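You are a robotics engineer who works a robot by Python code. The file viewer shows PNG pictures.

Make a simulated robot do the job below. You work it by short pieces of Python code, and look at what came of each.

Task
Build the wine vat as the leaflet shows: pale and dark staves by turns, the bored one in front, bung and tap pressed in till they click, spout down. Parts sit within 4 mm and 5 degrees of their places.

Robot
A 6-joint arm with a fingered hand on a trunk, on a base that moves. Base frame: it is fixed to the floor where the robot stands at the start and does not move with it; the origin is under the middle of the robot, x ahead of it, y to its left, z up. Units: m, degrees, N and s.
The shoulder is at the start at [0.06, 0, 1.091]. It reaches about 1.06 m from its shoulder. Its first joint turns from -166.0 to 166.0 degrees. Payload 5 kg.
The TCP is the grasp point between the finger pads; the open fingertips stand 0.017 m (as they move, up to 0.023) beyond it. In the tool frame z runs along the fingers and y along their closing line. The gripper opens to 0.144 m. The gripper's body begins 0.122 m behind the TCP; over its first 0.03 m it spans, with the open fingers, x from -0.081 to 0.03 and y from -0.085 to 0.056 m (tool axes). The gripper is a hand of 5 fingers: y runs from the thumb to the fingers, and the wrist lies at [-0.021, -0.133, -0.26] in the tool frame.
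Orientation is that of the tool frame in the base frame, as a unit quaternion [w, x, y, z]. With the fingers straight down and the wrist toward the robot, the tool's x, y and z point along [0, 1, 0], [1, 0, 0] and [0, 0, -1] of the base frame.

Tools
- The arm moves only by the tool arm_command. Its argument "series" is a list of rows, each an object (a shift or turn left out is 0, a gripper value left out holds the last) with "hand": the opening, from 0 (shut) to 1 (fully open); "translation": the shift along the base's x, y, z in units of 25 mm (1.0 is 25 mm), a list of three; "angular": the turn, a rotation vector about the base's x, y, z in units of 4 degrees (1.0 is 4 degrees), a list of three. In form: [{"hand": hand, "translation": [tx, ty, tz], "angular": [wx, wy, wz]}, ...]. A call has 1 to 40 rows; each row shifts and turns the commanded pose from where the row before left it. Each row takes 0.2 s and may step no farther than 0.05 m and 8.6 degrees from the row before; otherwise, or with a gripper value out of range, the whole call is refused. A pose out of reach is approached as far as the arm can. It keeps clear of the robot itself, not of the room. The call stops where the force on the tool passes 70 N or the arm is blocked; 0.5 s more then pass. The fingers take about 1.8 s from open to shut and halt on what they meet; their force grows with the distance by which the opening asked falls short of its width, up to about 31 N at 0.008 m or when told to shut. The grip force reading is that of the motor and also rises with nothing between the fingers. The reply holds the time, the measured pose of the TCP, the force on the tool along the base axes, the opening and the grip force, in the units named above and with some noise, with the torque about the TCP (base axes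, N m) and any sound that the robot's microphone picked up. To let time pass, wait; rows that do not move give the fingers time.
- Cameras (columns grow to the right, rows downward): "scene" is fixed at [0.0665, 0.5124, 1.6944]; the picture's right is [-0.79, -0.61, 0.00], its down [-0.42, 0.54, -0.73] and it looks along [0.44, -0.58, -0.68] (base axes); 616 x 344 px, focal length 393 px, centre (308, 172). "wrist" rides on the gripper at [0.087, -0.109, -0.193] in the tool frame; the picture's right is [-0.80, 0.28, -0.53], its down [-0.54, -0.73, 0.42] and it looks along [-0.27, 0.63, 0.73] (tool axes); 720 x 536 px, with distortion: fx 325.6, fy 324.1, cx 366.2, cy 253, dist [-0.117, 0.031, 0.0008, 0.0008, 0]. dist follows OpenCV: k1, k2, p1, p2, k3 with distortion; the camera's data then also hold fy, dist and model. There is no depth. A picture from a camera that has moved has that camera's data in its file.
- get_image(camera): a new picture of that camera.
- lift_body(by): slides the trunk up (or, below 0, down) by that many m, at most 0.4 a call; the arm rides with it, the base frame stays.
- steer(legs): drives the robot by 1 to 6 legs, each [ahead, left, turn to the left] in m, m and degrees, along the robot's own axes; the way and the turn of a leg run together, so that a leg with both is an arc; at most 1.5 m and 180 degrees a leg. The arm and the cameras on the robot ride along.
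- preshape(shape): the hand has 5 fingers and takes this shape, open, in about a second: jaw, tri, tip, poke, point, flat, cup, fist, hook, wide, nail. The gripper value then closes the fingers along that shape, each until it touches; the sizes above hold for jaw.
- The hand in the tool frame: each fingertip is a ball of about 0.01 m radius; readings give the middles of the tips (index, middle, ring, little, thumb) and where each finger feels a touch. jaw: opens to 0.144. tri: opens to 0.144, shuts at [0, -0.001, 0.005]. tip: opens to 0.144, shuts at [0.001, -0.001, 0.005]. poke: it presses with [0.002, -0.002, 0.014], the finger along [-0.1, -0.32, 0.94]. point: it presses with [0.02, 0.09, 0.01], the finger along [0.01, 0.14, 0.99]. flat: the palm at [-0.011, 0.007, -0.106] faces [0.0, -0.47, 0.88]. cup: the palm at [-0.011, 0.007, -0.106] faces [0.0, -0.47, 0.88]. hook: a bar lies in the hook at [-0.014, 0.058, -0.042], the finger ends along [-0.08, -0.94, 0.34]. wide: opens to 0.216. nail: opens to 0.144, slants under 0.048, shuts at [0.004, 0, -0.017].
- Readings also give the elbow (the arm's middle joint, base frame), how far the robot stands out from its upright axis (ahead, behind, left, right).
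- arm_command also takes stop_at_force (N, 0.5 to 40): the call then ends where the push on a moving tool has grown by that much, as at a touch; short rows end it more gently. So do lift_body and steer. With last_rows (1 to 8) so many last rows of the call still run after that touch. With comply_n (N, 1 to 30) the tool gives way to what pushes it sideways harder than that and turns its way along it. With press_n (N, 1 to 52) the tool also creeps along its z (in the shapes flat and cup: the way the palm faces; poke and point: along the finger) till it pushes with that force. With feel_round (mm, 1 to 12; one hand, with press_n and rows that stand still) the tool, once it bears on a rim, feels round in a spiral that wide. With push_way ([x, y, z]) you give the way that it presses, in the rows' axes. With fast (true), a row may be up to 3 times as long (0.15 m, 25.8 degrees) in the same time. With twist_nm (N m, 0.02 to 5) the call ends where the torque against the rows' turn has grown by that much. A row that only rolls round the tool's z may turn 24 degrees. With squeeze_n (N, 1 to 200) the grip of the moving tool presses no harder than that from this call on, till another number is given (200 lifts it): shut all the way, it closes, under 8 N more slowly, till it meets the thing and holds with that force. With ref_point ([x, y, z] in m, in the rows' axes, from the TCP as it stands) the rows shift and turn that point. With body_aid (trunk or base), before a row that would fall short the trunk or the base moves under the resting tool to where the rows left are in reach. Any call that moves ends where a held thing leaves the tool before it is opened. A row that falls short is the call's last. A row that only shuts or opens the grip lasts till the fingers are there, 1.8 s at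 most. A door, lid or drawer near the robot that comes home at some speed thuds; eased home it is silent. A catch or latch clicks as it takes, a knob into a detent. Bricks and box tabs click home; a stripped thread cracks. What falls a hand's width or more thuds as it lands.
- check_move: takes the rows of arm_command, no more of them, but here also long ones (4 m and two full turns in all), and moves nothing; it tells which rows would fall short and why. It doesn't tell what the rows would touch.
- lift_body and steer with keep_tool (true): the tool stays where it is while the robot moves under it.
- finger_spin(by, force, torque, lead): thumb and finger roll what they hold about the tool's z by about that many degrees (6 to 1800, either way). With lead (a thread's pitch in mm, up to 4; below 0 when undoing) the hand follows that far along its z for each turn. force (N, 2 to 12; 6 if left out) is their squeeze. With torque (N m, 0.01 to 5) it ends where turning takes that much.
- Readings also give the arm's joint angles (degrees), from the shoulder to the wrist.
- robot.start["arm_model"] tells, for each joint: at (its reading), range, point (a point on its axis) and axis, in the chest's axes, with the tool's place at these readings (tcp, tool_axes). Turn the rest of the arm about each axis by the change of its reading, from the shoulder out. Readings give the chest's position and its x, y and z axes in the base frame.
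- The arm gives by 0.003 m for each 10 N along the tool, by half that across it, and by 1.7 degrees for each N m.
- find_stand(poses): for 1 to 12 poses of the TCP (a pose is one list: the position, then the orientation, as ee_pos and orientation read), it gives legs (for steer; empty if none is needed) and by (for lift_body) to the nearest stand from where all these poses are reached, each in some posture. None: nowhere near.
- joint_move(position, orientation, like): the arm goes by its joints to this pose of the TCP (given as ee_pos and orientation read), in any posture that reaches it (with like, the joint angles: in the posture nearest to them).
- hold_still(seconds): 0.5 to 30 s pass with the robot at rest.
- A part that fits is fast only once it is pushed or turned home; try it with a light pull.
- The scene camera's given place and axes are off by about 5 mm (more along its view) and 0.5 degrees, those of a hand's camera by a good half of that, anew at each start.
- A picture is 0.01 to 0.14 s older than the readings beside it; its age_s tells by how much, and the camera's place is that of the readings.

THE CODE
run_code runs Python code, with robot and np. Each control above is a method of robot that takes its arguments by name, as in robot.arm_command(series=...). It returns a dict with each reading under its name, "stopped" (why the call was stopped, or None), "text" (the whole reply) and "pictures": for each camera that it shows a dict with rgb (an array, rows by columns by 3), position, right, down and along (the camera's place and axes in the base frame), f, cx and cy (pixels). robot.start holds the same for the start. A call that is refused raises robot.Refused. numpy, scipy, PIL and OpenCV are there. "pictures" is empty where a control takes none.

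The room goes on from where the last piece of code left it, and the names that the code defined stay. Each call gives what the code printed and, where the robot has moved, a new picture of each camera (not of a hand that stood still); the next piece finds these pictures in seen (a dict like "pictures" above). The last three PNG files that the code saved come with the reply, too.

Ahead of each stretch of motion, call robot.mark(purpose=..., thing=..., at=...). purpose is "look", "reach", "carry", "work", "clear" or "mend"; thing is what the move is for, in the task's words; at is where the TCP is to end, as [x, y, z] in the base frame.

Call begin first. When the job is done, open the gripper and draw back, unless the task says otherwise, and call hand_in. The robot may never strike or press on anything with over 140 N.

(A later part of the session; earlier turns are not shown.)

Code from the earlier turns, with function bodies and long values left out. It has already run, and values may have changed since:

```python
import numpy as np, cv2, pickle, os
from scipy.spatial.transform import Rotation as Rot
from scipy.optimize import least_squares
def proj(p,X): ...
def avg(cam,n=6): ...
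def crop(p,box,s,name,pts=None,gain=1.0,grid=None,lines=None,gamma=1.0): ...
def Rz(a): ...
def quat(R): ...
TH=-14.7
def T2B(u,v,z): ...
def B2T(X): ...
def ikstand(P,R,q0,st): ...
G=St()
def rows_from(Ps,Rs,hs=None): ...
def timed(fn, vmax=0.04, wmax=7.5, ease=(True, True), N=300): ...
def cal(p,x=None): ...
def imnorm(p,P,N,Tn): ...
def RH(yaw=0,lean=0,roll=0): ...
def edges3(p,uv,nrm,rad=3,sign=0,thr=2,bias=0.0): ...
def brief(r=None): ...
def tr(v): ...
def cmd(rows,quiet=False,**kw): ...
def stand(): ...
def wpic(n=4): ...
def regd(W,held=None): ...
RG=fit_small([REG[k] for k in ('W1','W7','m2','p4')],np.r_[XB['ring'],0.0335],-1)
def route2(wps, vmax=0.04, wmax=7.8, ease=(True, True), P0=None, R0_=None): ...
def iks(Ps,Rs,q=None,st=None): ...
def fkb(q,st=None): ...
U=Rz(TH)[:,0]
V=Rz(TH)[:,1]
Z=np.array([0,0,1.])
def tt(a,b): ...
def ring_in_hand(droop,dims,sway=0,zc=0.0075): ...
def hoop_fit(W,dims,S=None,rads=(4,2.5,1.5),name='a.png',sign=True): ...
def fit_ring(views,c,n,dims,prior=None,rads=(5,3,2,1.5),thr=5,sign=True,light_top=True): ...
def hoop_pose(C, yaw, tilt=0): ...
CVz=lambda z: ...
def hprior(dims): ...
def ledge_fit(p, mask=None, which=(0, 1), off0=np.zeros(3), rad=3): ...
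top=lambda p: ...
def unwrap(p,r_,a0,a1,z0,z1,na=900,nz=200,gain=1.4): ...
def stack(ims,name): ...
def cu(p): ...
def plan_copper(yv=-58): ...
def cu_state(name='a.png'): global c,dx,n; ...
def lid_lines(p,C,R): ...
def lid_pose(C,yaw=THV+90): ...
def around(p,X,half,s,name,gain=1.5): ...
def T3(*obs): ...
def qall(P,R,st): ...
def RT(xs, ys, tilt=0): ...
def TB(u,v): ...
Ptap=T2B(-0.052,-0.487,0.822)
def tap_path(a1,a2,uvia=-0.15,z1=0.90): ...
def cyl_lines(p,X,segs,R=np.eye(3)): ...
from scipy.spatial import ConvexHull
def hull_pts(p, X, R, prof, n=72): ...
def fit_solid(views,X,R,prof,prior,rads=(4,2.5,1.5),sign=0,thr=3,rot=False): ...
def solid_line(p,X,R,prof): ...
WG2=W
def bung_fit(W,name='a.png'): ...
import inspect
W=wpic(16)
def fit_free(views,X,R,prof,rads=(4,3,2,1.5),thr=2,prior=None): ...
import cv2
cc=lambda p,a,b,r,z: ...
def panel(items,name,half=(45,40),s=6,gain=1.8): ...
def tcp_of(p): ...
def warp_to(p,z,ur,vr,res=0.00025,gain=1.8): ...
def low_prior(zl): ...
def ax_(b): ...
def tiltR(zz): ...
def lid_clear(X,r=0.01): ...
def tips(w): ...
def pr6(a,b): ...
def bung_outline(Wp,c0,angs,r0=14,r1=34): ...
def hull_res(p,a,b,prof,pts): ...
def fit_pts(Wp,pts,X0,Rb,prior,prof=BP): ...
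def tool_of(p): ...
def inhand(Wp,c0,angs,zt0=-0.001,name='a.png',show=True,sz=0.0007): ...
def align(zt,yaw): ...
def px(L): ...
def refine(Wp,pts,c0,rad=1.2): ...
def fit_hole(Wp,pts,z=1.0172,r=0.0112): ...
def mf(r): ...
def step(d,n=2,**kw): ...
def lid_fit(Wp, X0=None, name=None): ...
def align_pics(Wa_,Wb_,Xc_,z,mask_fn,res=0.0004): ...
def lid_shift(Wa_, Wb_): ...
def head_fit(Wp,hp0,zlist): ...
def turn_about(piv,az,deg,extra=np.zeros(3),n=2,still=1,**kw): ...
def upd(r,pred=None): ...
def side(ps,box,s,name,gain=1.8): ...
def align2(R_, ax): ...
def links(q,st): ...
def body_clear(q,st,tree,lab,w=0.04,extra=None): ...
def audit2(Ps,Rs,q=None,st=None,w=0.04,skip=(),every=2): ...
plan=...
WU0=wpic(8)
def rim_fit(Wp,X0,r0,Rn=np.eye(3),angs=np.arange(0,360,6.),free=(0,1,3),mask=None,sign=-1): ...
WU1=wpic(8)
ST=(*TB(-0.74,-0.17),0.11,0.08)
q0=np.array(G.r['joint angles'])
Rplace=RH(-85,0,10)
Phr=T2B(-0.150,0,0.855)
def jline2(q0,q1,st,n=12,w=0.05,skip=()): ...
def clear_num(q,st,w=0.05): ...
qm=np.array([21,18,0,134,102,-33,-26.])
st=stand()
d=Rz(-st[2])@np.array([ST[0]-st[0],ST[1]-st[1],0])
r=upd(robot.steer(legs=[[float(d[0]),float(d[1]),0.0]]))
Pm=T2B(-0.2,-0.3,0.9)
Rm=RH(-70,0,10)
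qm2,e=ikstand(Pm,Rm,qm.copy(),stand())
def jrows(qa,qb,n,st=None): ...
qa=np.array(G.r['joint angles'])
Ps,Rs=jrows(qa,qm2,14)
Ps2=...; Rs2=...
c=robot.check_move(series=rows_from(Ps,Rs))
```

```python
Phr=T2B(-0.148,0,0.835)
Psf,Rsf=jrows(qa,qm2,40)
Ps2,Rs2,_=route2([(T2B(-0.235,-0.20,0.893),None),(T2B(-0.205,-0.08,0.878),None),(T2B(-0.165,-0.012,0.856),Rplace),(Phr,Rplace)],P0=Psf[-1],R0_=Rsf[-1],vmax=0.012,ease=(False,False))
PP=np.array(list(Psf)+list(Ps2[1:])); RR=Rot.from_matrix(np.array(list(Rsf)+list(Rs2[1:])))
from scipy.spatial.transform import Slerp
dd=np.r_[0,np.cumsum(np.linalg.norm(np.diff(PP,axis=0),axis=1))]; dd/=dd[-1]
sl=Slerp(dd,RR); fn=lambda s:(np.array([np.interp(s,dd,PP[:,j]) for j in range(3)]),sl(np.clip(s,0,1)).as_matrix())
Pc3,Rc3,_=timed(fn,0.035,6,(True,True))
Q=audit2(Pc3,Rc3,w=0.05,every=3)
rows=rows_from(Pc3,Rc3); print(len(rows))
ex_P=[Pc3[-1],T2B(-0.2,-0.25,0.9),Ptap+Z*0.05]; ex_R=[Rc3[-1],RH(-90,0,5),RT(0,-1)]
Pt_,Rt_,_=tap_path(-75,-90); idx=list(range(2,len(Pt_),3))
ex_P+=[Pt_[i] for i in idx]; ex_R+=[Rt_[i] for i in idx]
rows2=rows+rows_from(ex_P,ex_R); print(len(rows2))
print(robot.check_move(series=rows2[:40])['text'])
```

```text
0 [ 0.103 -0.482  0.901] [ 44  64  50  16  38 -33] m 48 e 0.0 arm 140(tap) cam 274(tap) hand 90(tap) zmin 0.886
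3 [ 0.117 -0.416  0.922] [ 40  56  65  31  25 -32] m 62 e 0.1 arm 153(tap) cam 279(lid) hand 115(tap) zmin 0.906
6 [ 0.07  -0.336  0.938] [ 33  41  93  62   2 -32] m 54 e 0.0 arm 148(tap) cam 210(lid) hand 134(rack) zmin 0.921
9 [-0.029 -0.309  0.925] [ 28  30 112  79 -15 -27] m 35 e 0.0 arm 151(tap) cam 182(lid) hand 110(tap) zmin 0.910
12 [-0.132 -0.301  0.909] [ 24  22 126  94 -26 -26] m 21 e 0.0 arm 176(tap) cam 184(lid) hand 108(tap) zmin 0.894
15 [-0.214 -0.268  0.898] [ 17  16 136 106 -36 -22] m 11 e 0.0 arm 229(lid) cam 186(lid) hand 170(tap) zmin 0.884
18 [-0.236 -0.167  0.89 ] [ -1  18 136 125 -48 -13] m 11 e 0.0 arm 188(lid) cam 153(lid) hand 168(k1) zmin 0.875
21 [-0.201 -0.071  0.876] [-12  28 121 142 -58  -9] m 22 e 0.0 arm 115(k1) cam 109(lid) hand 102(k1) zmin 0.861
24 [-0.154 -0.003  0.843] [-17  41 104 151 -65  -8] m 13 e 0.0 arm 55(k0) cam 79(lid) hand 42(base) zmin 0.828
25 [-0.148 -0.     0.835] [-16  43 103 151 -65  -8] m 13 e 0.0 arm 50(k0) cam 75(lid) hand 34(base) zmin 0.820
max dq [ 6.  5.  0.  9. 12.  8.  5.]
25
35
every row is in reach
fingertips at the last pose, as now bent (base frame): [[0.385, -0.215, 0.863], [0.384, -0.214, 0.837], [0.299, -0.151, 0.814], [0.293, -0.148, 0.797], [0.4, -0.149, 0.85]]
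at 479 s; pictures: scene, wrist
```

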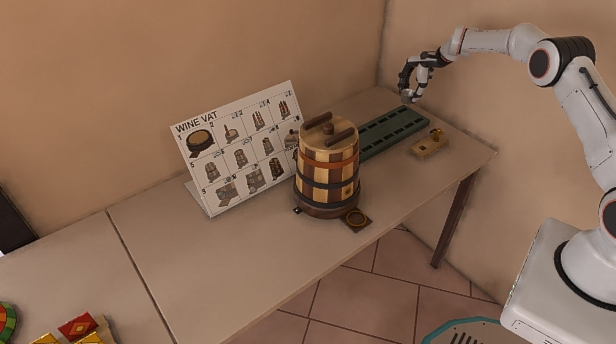

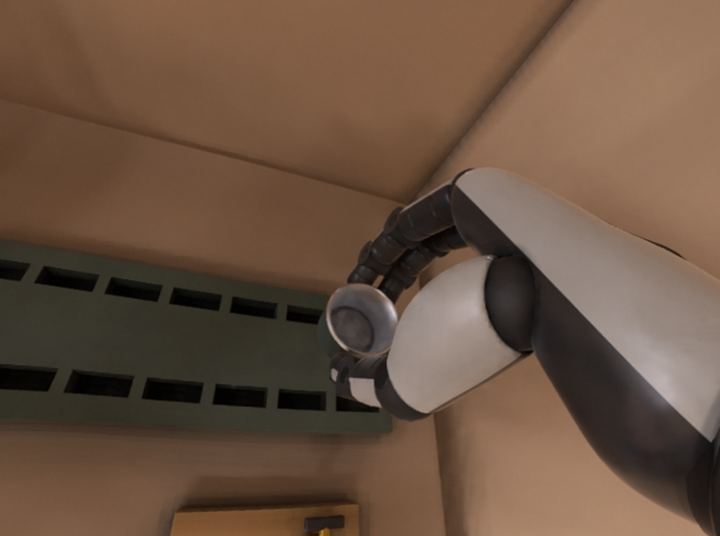

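```python
robot.mark(purpose='carry',thing='cup',at=[float(x) for x in T2B(-0.1427,0,0.797)])
r=cmd(rows); print(r['touch']); G.yaw=-85
WU3=wpic(8); SU3=avg('scene',8)
Wr=regd(WU3); dx=WU3['position']-Wr['position']
Xr=G.P+G.R@G.cc
crop(WU3,(240,240,440,420),5,'a.png',gain=1.8,gamma=.75,lines=[cc(WU3,Xr,np.eye(3),0.0276,0),cc(WU3,Xr,np.eye(3),0.0235,-0.036),cc(WU3,RG[:3]+dx,np.eye(3),RG[3],0)])
crop(SU3,(320,160,400,240),11,'b.png',gain=1.8,gamma=.75,lines=[cc(SU3,Xr-dx,np.eye(3),0.0276,0),cc(SU3,Xr-dx,np.eye(3),0.0235,-0.036),cc(SU3,RG[:3],np.eye(3),RG[3],0)])
```

```text
t 485.4 stop None T [-0.148  -0.      0.8347] F [-0.1, -0.5, 0.0]  M [0.01, 0.01, 0.05] w 0.045 ff 12.0 q [-16, 43, 0, 103, 151, -65, -9]
   err mm [ 0.  -0.  -0.3] deg [0.05 0.12 0.01] rows 25
[[0.0101, 0.0255, 0.0044], [-0.0074, 0.0257, 0.0049], None, None, [-0.0008, -0.0274, 0.0028]]
reg [-2.   0.4 -0.1] 0.2 30
at 485 s; pictures: scene, wrist, a.png, b.png
```

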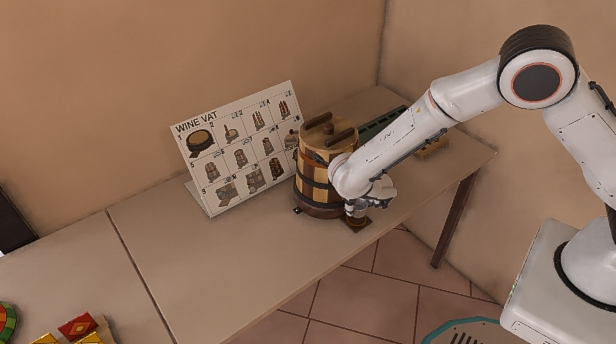

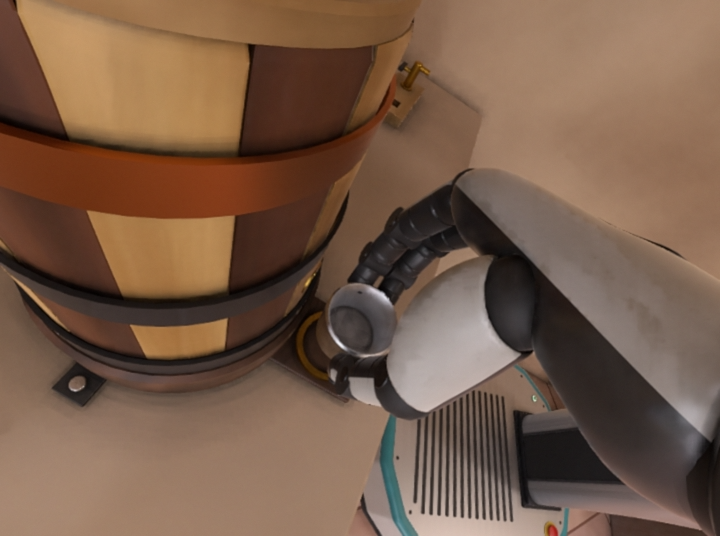

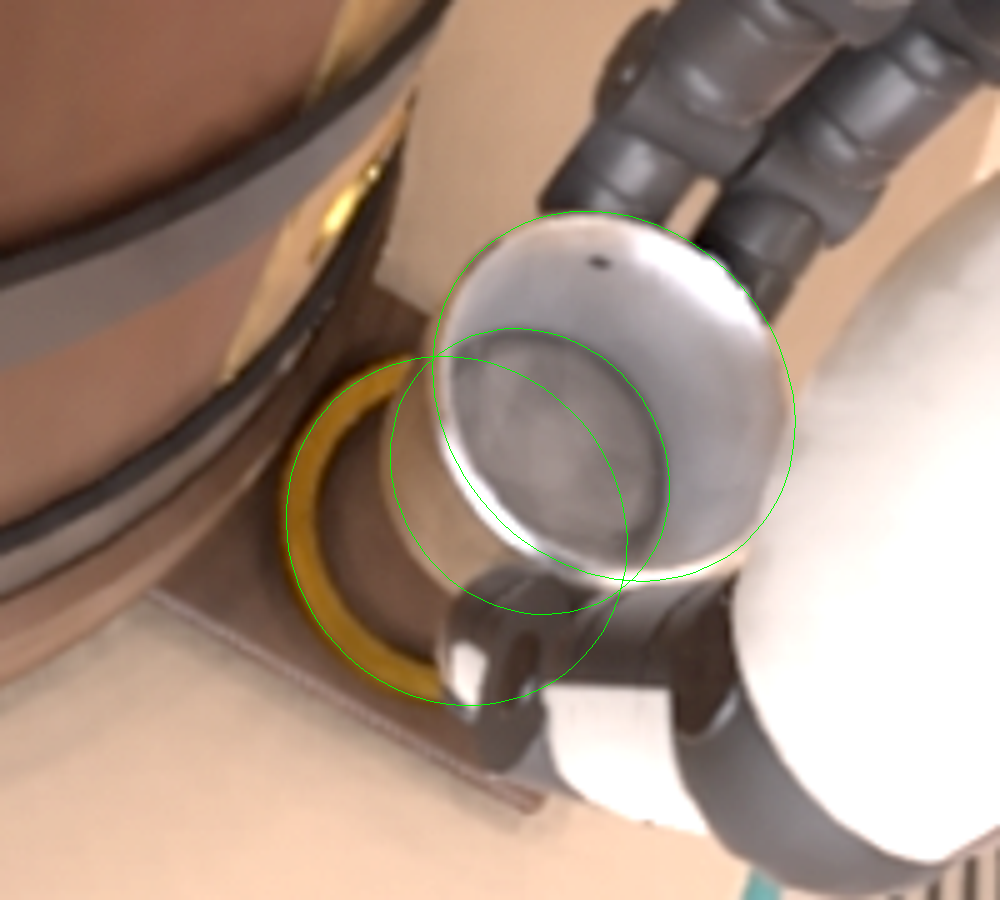

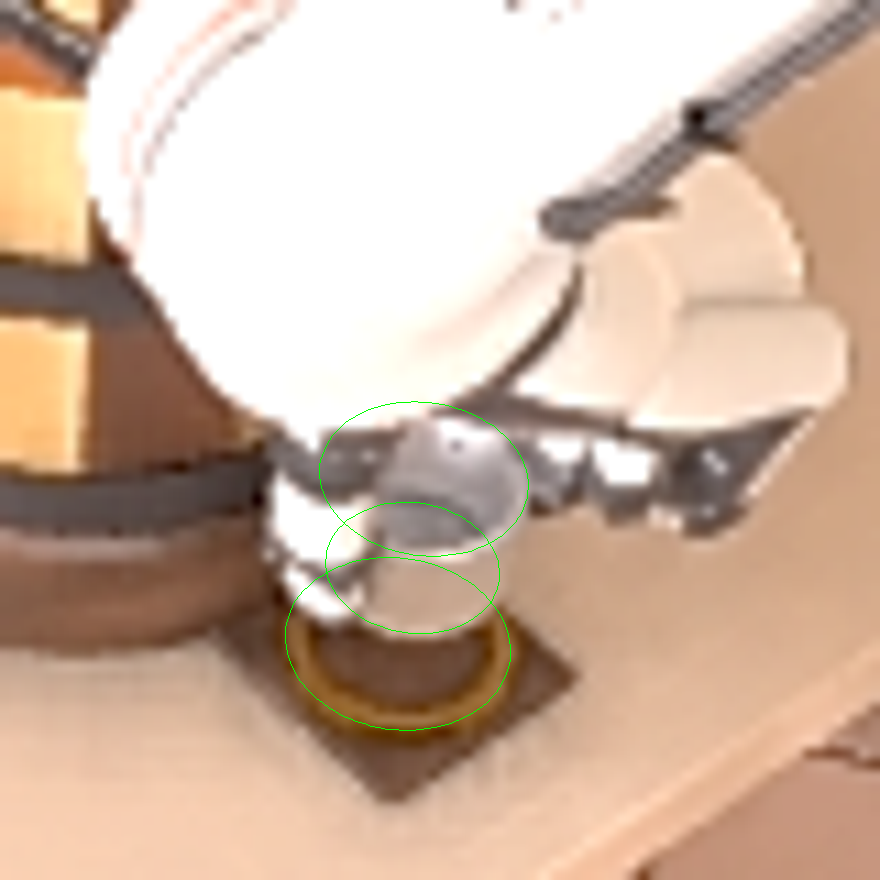

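```python
def fit_multi(Wp,X0,Rn,circs,mask,prior,rads=(3,2,1.5)):
    # circs: (r,z,angles,sign)
    x=np.r_[X0,0,0,0]; q=cal(Wp); mk=lambda x:(x[:3],Rot.from_rotvec(x[3:]*40).as_matrix()@Rn)
    for rad in rads:
        a,b=mk(x); obs=[]
        for r_,z_,angs,sg in circs:
            t=np.radians(angs+TH); N=np.c_[np.cos(t),np.sin(t),0*t]; Tn=np.c_[-np.sin(t),np.cos(t),0*t]; Lp=N*r_+Z*z_
            uv,n=imnorm(q,a+Lp@b.T,N@b.T,Tn@b.T); e,ok,g=edges3(Wp,uv,n,rad=rad,sign=sg,thr=2)
            ii=uv.round().astype(int); ok&=mask[ii[:,1],ii[:,0]]==0; obs.append((Lp[ok],e[ok],n[ok]))
        def f(x):
            a,b=mk(x); return np.concatenate([((proj(q,a+Lp@b.T)-e)*n).sum(1) for Lp,e,n in obs]+[prior(a,b),x[3:]/0.02])
        s=least_squares(f,x,x_scale=.001,loss='soft_l1',f_scale=0.3); x=s.x
    return (*mk(x),np.sqrt(np.mean(s.fun**2)),np.concatenate([o[1] for o in obs]))
mku=np.zeros(WU0['rgb'].shape[:2],np.uint8); cv2.fillPoly(mku,[np.array([[324,372],[330,355],[345,350],[360,356],[385,350],[392,325],[420,295],[420,420],[322,420]])],1)
Xr=G.P+G.R@G.cc
for rb in (0.0235,0.0245):
    a,b,rms,e=fit_multi(WU3,Xr,np.eye(3),[(0.0276,0,np.arange(0,360,6.),0),(rb,-0.036,np.arange(-10,75,6.),0)],mku,lambda a,b:np.r_[(a[2]-Xr[2])/0.001])
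    print(rb,B2T(a).round(4),ax_(b),'foot',B2T(a-b[:,2]*0.036).round(4),round(rms,2),len(e))
    if rb==0.0235: aC,bC,eC=a,b,e
xo,rms,e1=rim_fit(WU3,RG[:3]+dx,RG[3],angs=np.arange(-45,125,6.)+TH,mask=mku,free=(0,1)); print('outer',B2T(xo[:3]).round(4),rms,len(e1))
xi,rms,e2=rim_fit(WU3,xo[:3],0.0256,angs=np.arange(-40,120,6.)+TH,mask=mku,free=(3,),sign=1); print('inner r',xi[3],rms,len(e2))
crop(WU3,(280,270,410,395),8,'a.png',gain=1.8,gamma=.75,pts=np.r_[eC,e1,e2],lines=[cc(WU3,aC,bC,0.0276,0),cc(WU3,aC,bC,0.0235,-0.036),cc(WU3,xo[:3],np.eye(3),xi[3],0)])
crop(WU1,(280,270,410,395),8,'b.png',gain=2.4,gamma=.75)
```

```text
0.0235 [-0.1469  0.0012  0.841 ] (np.float64(4.6), np.float64(164.0)) foot [-0.1441  0.0004  0.8051] 0.41 53
0.0245 [-0.1469  0.0006  0.8401] (np.float64(3.5), np.float64(145.0)) foot [-0.1451 -0.0007  0.8042] 0.41 52
outer [-0.1441 -0.0003  0.7718] 0.2041253130017681 25
inner r 0.025832300321459403 0.19802441146608088 23
at 485 s; pictures: a.png, b.png
```

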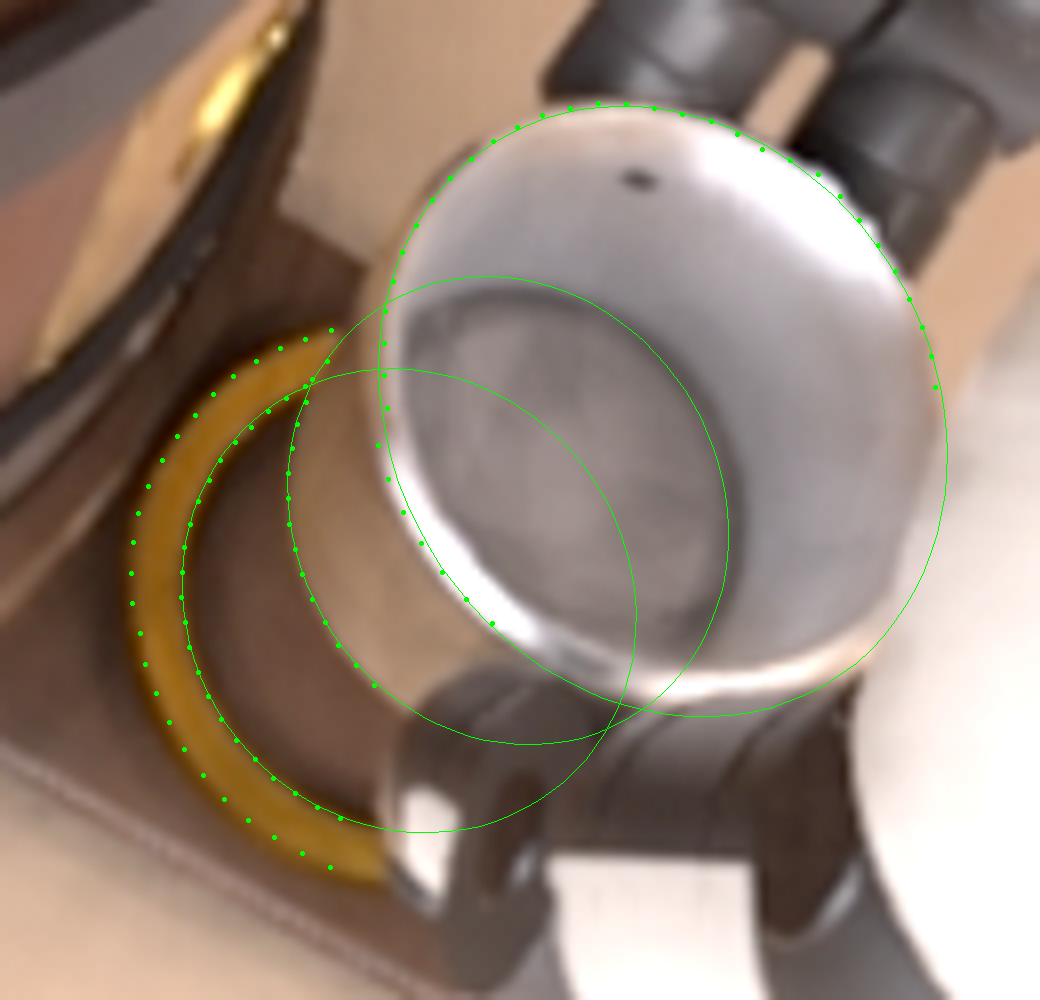

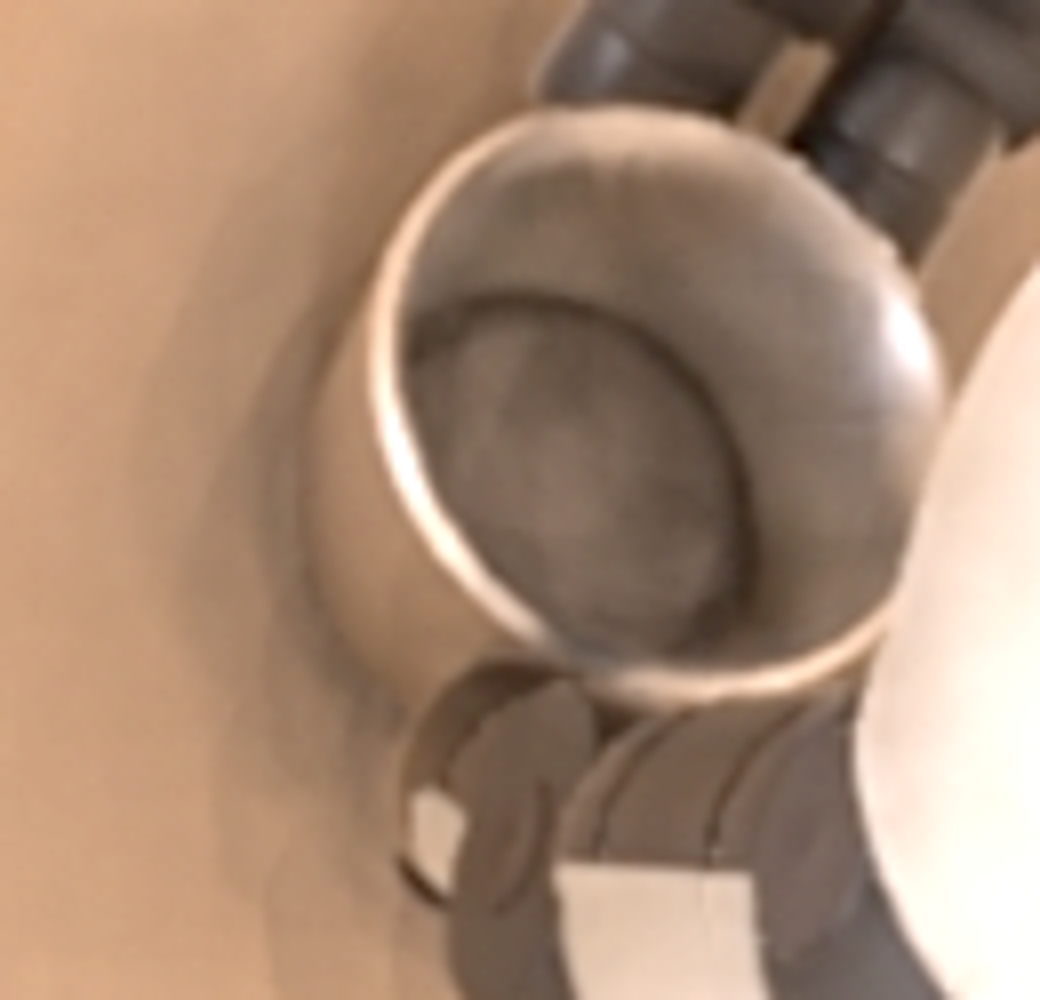

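```python
foot=T2B(-0.1448,-0.0005,0.804); ft_t=G.R.T@(foot-G.P)
R2=Rot.from_rotvec(V*np.radians(2.2)).as_matrix()@G.R
print((R2@G.R.T@Z)@U)
P1=T2B(-0.1441,-0.0003,0.780)-R2@ft_t; P2=P1-Z*0.017
Ps,Rs,_=route2([(P1,R2)],vmax=0.008,ease=(True,False))
rows=rows_from(Ps,Rs)+[{'translation':tr(-Z*0.002)}]*8
r=cmd(rows,stop_at_force=2.5); print('foot',B2T(G.P+G.R@ft_t).round(4))
WU4=wpic(8); SU4=avg('scene',8)
crop(WU4,(280,270,410,395),8,'a.png',gain=1.8,gamma=.75)
crop(SU4,(325,185,385,240),14,'b.png',gain=1.5,gamma=.75)
```

```text
0.03838780908751993
   EXTRA: ["stopped in row 12: the force on the tool changed by as much as was asked; the commanded pose now lies on the row's line, as far along as the tool got"]
t 488.9 stop stopped in row 12: the force on the tool changed by as much as was asked; the commanded pose now lies on the row's line, as far along as the tool got T [-0.1457 -0.0011  0.7961] F [-0.4, 0.3, 0.0]  M [0.01, -0.01, 0.04] w 0.0456 ff 11.5 q [-16, 48, 0, 99, 151, -64, -10]
    {'stopped in row 12': "the force on the tool changed by as much as was asked; the commanded pose now lies on the row's line, as far along as the tool got"}
   err mm [ 0.  -1.3  1.2] deg [-0.13  0.05  0.02] rows 12
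foot [-0.1438 -0.0017  0.7652]
at 489 s; pictures: scene, wrist, a.png, b.png
```

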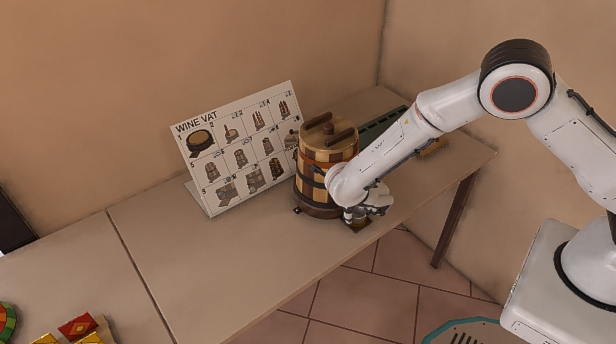

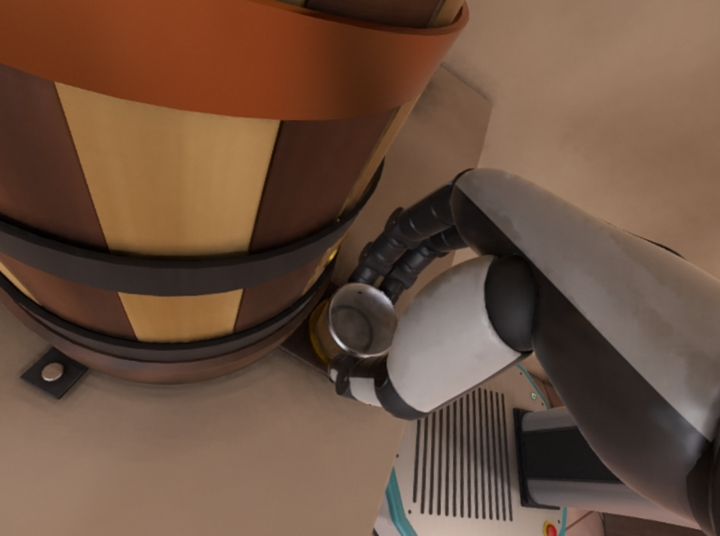

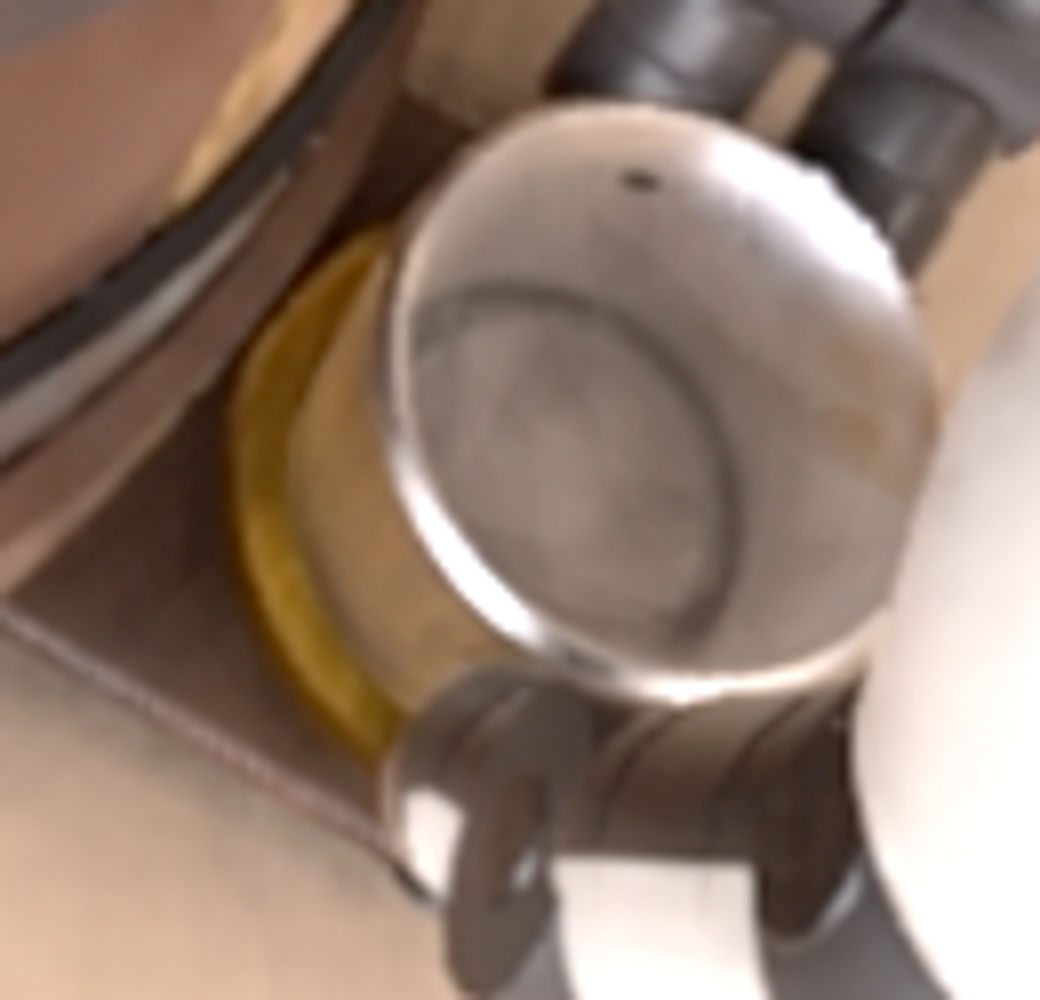

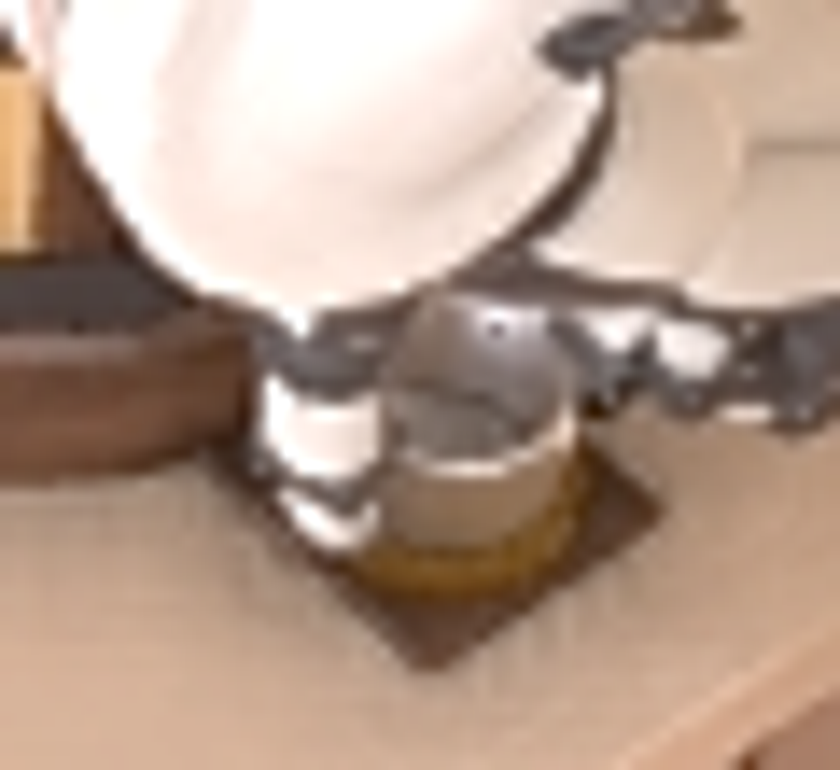

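```python
robot.mark(purpose='clear',thing='cup',at=[float(x) for x in G.P+Z*0.05])
Pht=Ptap+Z*0.035
plan=route2([(G.P+Z*0.030-U*0.003,G.R),(T2B(-0.17,-0.05,0.872),None),(T2B(-0.165,-0.22,0.895),None),(T2B(-0.08,-0.43,0.895),RT(0,-1)),(Pht,RT(0,-1))])
Q=audit2(plan[0],plan[1],w=0.066,every=2)
```

```text
0 [-0.146 -0.001  0.796] [-15  48  99 151 -64 -10] m 13 e 0.0 arm 41(k0) cam 63(k-2) hand 39(k1) zmin 0.781
2 [-0.151 -0.004  0.836] [-15  42 102 153 -66 -11] m 11 e 0.0 arm 48(k0) cam 69(lid) hand 40(base) zmin 0.821
4 [-0.172 -0.064  0.876] [-10  33 111 152 -65 -16] m 12 e 0.0 arm 78(lid) cam 71(lid) hand 65(k0) zmin 0.861
6 [-0.175 -0.139  0.89 ] [ -2  29 116 148 -62 -21] m 16 e 0.0 arm 101(lid) cam 78(lid) hand 85(k1) zmin 0.875
8 [-0.166 -0.216  0.895] [  7  28 116 144 -58 -28] m 20 e 0.0 arm 121(lid) cam 90(lid) hand 118(k2) zmin 0.880
10 [-0.142 -0.289  0.895] [ 16  31 110 142 -57 -37] m 22 e 0.0 arm 139(lid) cam 130(lid) hand 110(tap) zmin 0.880
12 [-0.112 -0.36   0.895] [ 23  36 101 144 -57 -46] m 20 e 0.0 arm 140(tap) cam 184(lid) hand 55(tap) zmin 0.880
14 [-0.08  -0.43   0.895] [ 29  43  90 146 -58 -55] m 18 e 0.0 arm 119(tap) cam 249(lid) hand 45(tap) zmin 0.880
16 [-0.056 -0.479  0.864] [ 33  51  80 145 -57 -59] m 19 e 0.0 arm 87(tap) cam 231(tap) hand 14(tap) zmin 0.849
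17 [-0.052 -0.487  0.857] [ 34  52  78 145 -56 -60] m 19 e 0.0 arm 80(tap) cam 223(tap) hand 7(tap) zmin 0.842
max dq [5. 5. 0. 6. 2. 2. 4.]
at 489 s; pictures: none, as the robot has not moved
```

```python
r=cmd([{'hand':0.066/0.144}]); assert not r['stopped']
Pht=Ptap+Z*0.037
plan=route2([(G.P+Z*0.030-U*0.003,G.R),(T2B(-0.185,-0.04,0.872),None),(T2B(-0.19,-0.20,0.895),None),(T2B(-0.09,-0.43,0.895),RT(0,-1)),(Pht,RT(0,-1))])
Ps,Rs,_=plan
hs=[0.066/0.144 if i<5 else 0.036/0.144 for i in range(len(Ps))]
robot.mark(purpose='reach',thing='tap',at=[float(x) for x in Ptap])
r=cmd(rows_from(Ps,Rs,hs)); assert not r['stopped']; G.yaw=-90; print(r['fingertips'])
WT0=wpic(12); ST0=avg('scene',16)
around(WT0,Ptap-Z*0.02,(70,60),7,'a.png',gain=1.8)
crop(ST0,(290,105,390,240),7,'b.png',gain=1.5,gamma=.75)
```

```text
t 490.6 stop None T [-0.1458 -0.0011  0.796 ] F [-0.3, 0.7, -0.6] [0.04, -0.11, 0.26] M [0.02, 0.01, 0.0] w 0.0656 ff 0.0 q [-16, 48, 0, 99, 151, -64, -10]
   err mm [-0. -0. -0.] deg [-0.    0.01 -0.  ] rows 1
t 495.2 stop None T [-0.052  -0.4864  0.859 ] F [-0.3, -0.6, 0.8]  M [0.03, 0.01, 0.03] w 0.038 ff 0.1 q [33, 52, 0, 79, 145, -56, -59]
   err mm [0.1 0.6 0. ] deg [ 0.01 -0.13  0.03] rows 17
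[[0.0119, 0.0283, 0.0053], [-0.0127, 0.0278, 0.0061], [-0.0352, -0.0096, -0.0793], [-0.0523, -0.0117, -0.0867], [-0.0002, -0.0298, 0.0041]]
at 495 s; pictures: scene, wrist, a.png, b.png
```

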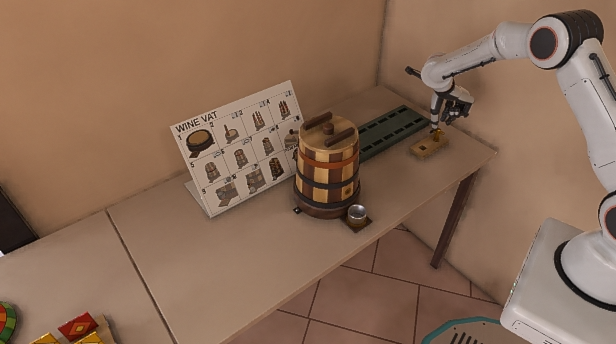

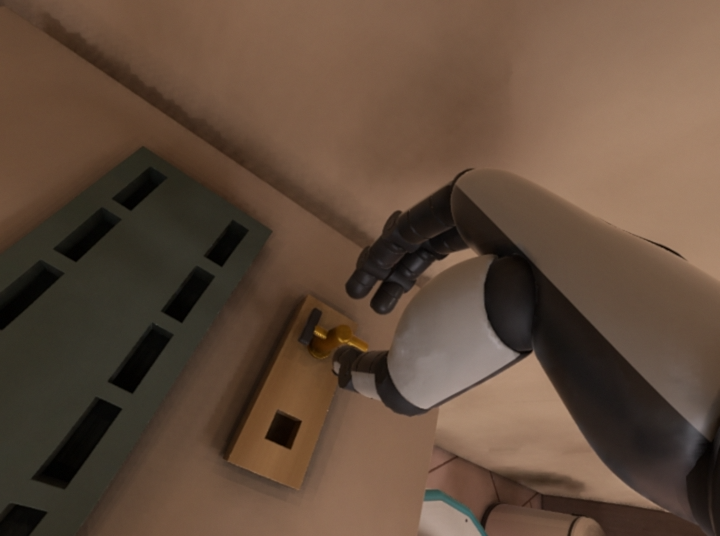

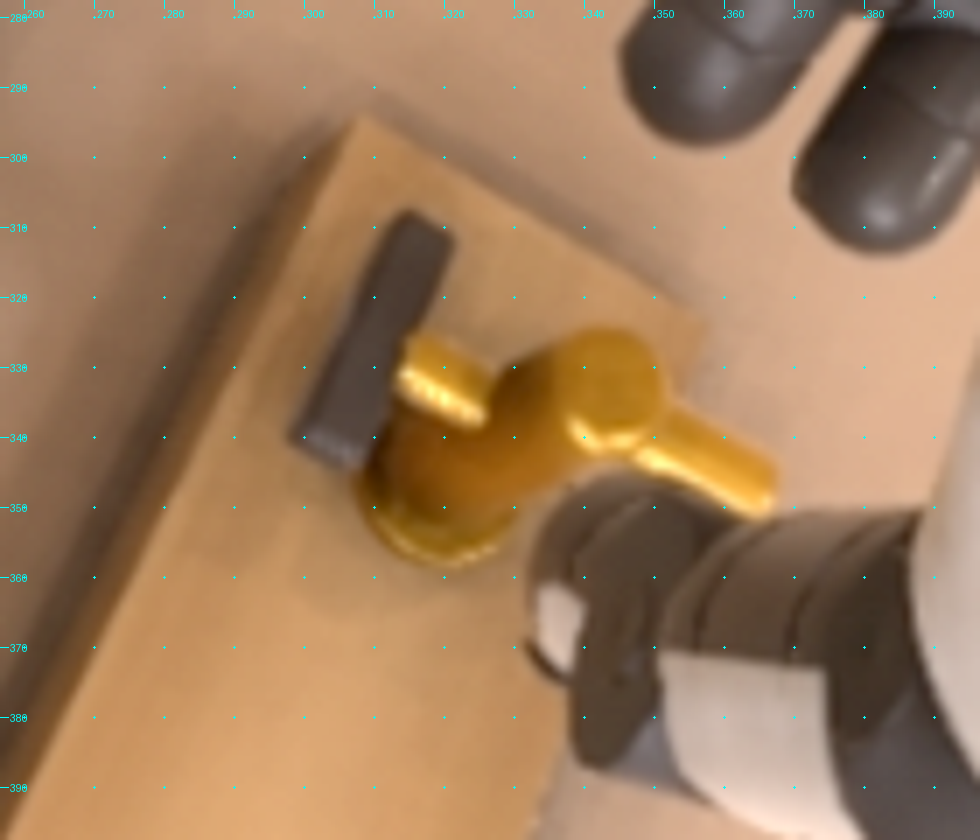

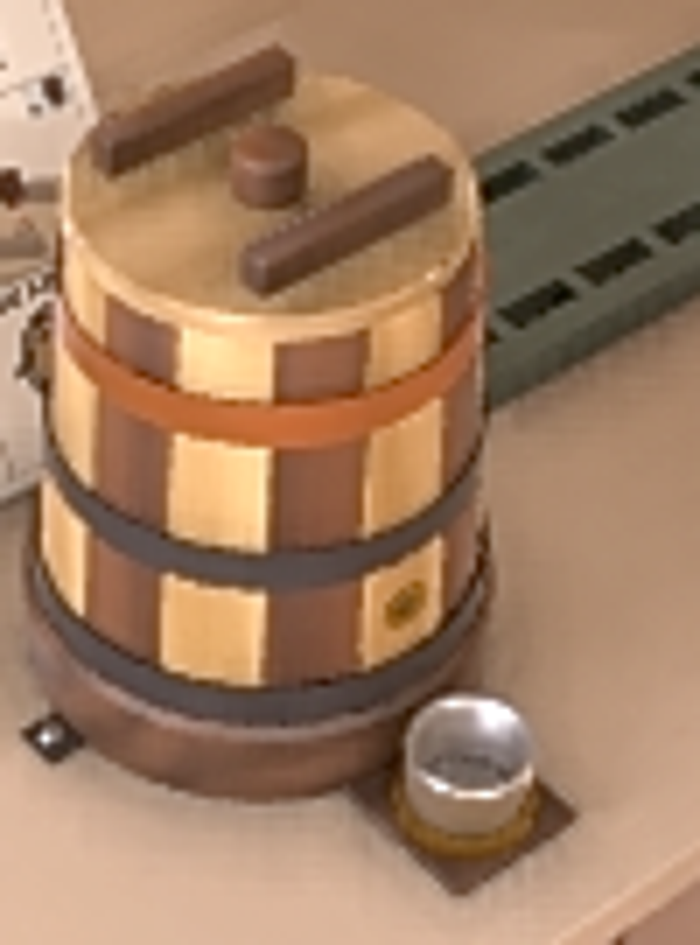

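```python
tt=np.radians(np.arange(48)*7.5)
def cyl(axis,c0,c1,r_):
    e=np.eye(3); i,j=[k for k in range(3) if k!=axis]; ring=np.outer(np.cos(tt),e[i])*r_+np.outer(np.sin(tt),e[j])*r_
    return np.r_[np.array(c0)+ring,np.array(c1)+ring]
def boxp(c,h): return np.array(c)+np.array([[a,b,c_] for a in (-1,1) for b in (-1,1) for c_ in (-1,1)])*np.array(h)
TP=dict(rb=0.008,zf=-0.045,tf=0.003,rf=0.013,zs=-0.007,ls=0.026,rs=0.0047,zm=-0.019,rm=0.004,xh=0.022,hx=0.0033,hy=0.0155,hz=0.0033)
def tap_parts(p):
    return dict(body=cyl(2,(0,0,0),(0,0,p['zf']),p['rb']),fl=cyl(2,(0,0,p['zf']),(0,0,p['zf']-p['tf']),p['rf']),
      sp=cyl(0,(0,0,p['zs']),(-p['ls'],0,p['zs']),p['rs']),stem=cyl(0,(0,0,p['zm']),(p['xh'],0,p['zm']),p['rm']),bar=boxp((p['xh'],0,p['zm']),(p['hx'],p['hy'],p['hz'])))
def hull_of(q,a,b,L):
    uv=proj(q,a+L@b.T); return uv,ConvexHull(uv)
def tap_lines(Wp,a,b,p=None):
    o=[]
    for k,L in tap_parts(p or TP).items():
        uv,h=hull_of(cal(Wp),a,b,L); o.append(uv[np.r_[h.vertices,h.vertices[0]]])
    return o
Rtap0=Rz(TH); Xt0=T2B(-0.052,-0.487,0.824)
crop(WT0,(285,295,375,365),12,'a.png',gain=1.8,gamma=.75,lines=tap_lines(WT0,Xt0,Rtap0),grid=10)
for nm in ('WG0','WG1','WG2','WU3','WU2'):
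    if nm in globals(): print(nm,proj(cal(globals()[nm]),Xt0[None]).round())
around(WG2,Xt0-Z*0.02,(60,60),8,'b.png',gain=1.8)
around(WU3,Xt0-Z*0.02,(30,30),16,'c.png',gain=1.8)
```

```text
WG0 [[442. 344.]]
WG1 [[464. 334.]]
WG2 [[430. 345.]]
WU3 [[417.  65.]]
at 495 s; pictures: a.png, b.png, c.png
```

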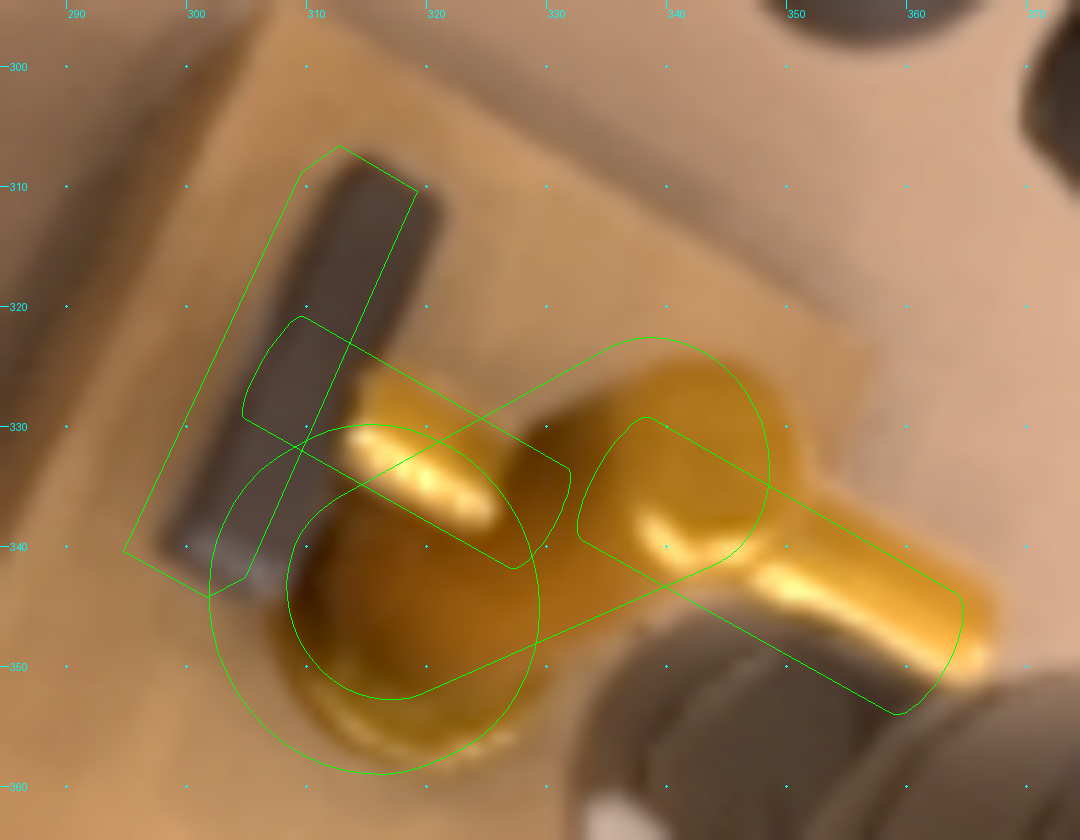

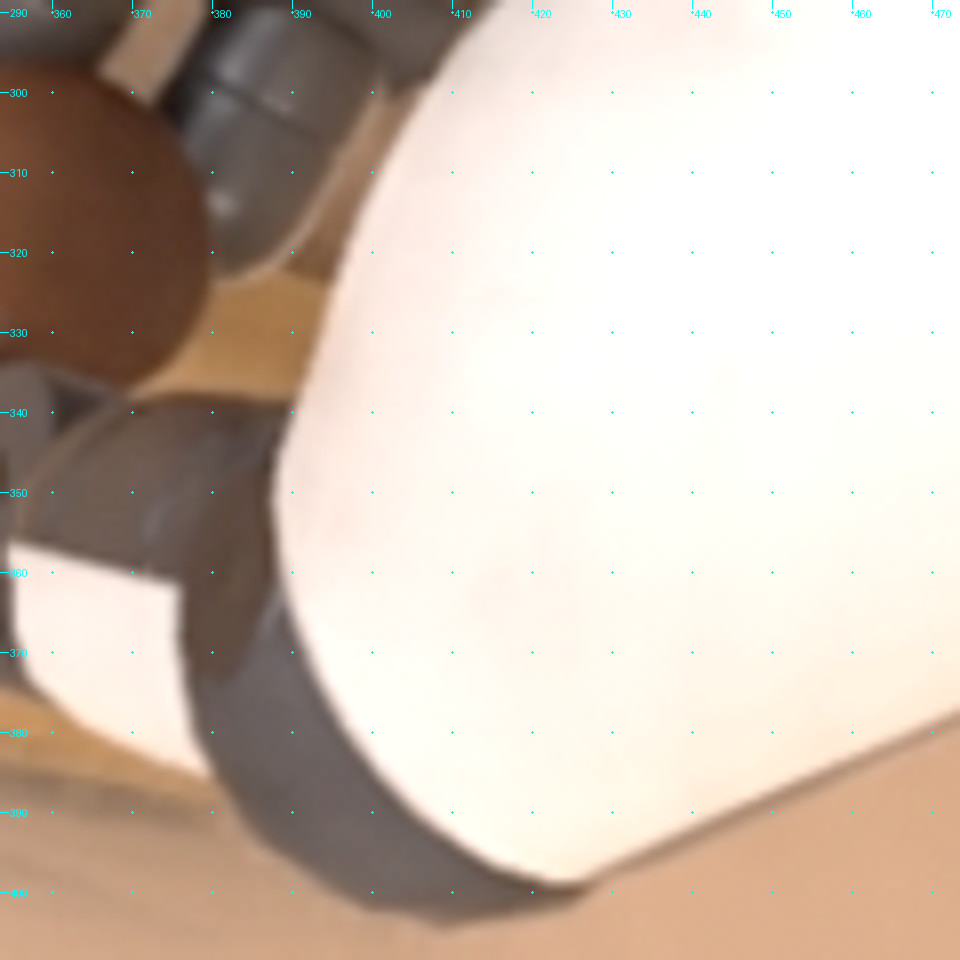

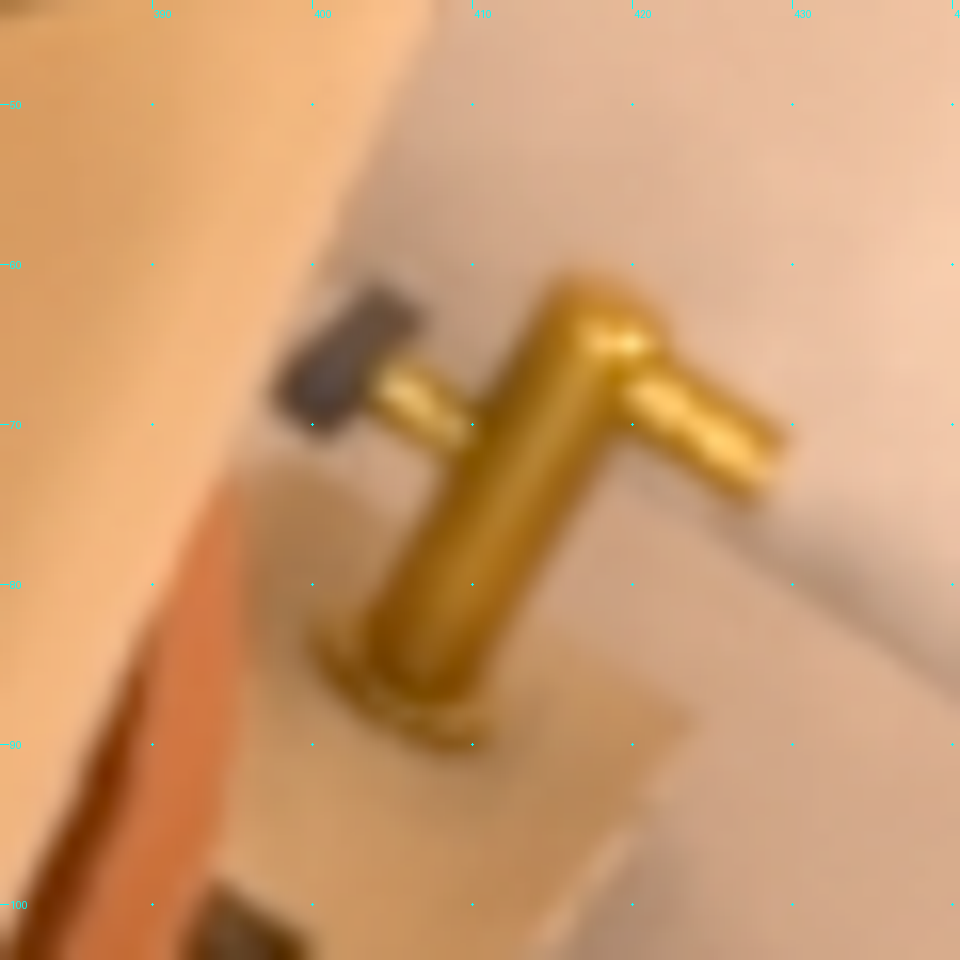

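```python
def tap_edges(Wp,a,b,p,mask,rad,thr=1.5):
    q=cal(Wp); H={k:hull_of(q,a,b,L) for k,L in tap_parts(p).items()}; out={}
    for k,(uv,h) in H.items():
        v=uv[h.vertices]; v2=np.roll(v,-1,0); seg=np.linalg.norm(v2-v,axis=1); c=np.r_[0,np.cumsum(seg)]
        s=np.arange(0.3,c[-1],1.0); i=np.searchsorted(c,s)-1; pt=v[i]+(v2-v)[i]*((s-c[i])/seg[i])[:,None]
        d=(v2-v)[i]/seg[i][:,None]; nr=np.c_[d[:,1],-d[:,0]]
        keep=np.ones(len(pt),bool)
        for k2,(uv2,h2) in H.items():
            if k2!=k: keep&=(pt@h2.equations[:,:2].T+h2.equations[:,2]).max(1)>1.2
        if mask is not None: ii=pt.round().astype(int); keep&=mask[ii[:,1],ii[:,0]]==0
        if keep.sum()==0: continue
        e,ok,g=edges3(Wp,pt[keep],nr[keep],rad=rad,sign=0,thr=thr); out[k]=e[ok]
    return out
def tap_res(Wp,a,b,p,E):
    q=cal(Wp); o=[]
    for k,L in tap_parts(p).items():
        if k in E and len(E[k]): uv,h=hull_of(q,a,b,L); o.append((E[k]@h.equations[:,:2].T+h.equations[:,2]).max(1))
    return np.concatenate(o)
mkT=np.zeros(W['rgb'].shape[:2],np.uint8); cv2.fillPoly(mkT,[np.array([[329,365],[331,351],[339,344],[348,342],[358,347],[364,351],[400,348],[400,400],[329,400]])],1)
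keys=list(TP); x=np.r_[Xt0-U*0.002,0,0,0, 0.0,0.0,[TP[k] for k in keys]]; x00=x.copy()
def unpack(x): 
    b=Rot.from_rotvec(x[3:6]*40).as_matrix()@Rtap0
    return x[:3],b,x[:3]+U*x[6]+Z*x[7],dict(zip(keys,x[8:]))
x[6]=0.002
for rad in (3,2.5,2,1.5,1.5):
    a,b,a2,p=unpack(x); E1=tap_edges(WT0,a,b,p,mkT,rad); E2=tap_edges(WU3,a2,b,p,None,min(rad,2))
    def f(x):
        a,b,a2,p=unpack(x); return np.r_[tap_res(WT0,a,b,p,E1),tap_res(WU3,a2,b,p,E2),(x[8:]-x00[8:])/0.004,x[3:5]/0.002,(x[2]+x[8+keys.index('zf')]-x[8+keys.index('tf')]-0.776)/0.0003]
    s=least_squares(f,x,x_scale=.001,loss='soft_l1',f_scale=0.4); x=s.x
a,b,a2,p=unpack(x); print(B2T(a).round(4),np.degrees(x[3:6]*40).round(1),x[6:8].round(4),{k:round(v*1e3,1) for k,v in p.items()},np.sqrt(np.mean(s.fun**2)))
TP=p; aT,bT=a,b
crop(WT0,(285,295,375,365),12,'a.png',gain=1.8,gamma=.75,lines=tap_lines(WT0,a,b),pts=np.concatenate(list(E1.values())))
crop(WU3,(385,50,440,100),16,'b.png',gain=1.8,gamma=.75,lines=tap_lines(WU3,a2,b),pts=np.concatenate(list(E2.values())))
```

```text
[-0.0545 -0.4872  0.825 ] [-1.1  0.2  1.9] [ 0.0015 -0.002 ] {'rb': np.float64(7.6), 'zf': np.float64(-42.9), 'tf': np.float64(6.1), 'rf': np.float64(11.5), 'zs': np.float64(-5.7), 'ls': np.float64(25.0), 'rs': np.float64(4.2), 'zm': np.float64(-17.1), 'rm': np.float64(2.5), 'xh': np.float64(22.7), 'hx': np.float64(4.6), 'hy': np.float64(16.4), 'hz': np.float64(0.0)} 0.38162143637287627
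at 495 s; pictures: a.png, b.png
```

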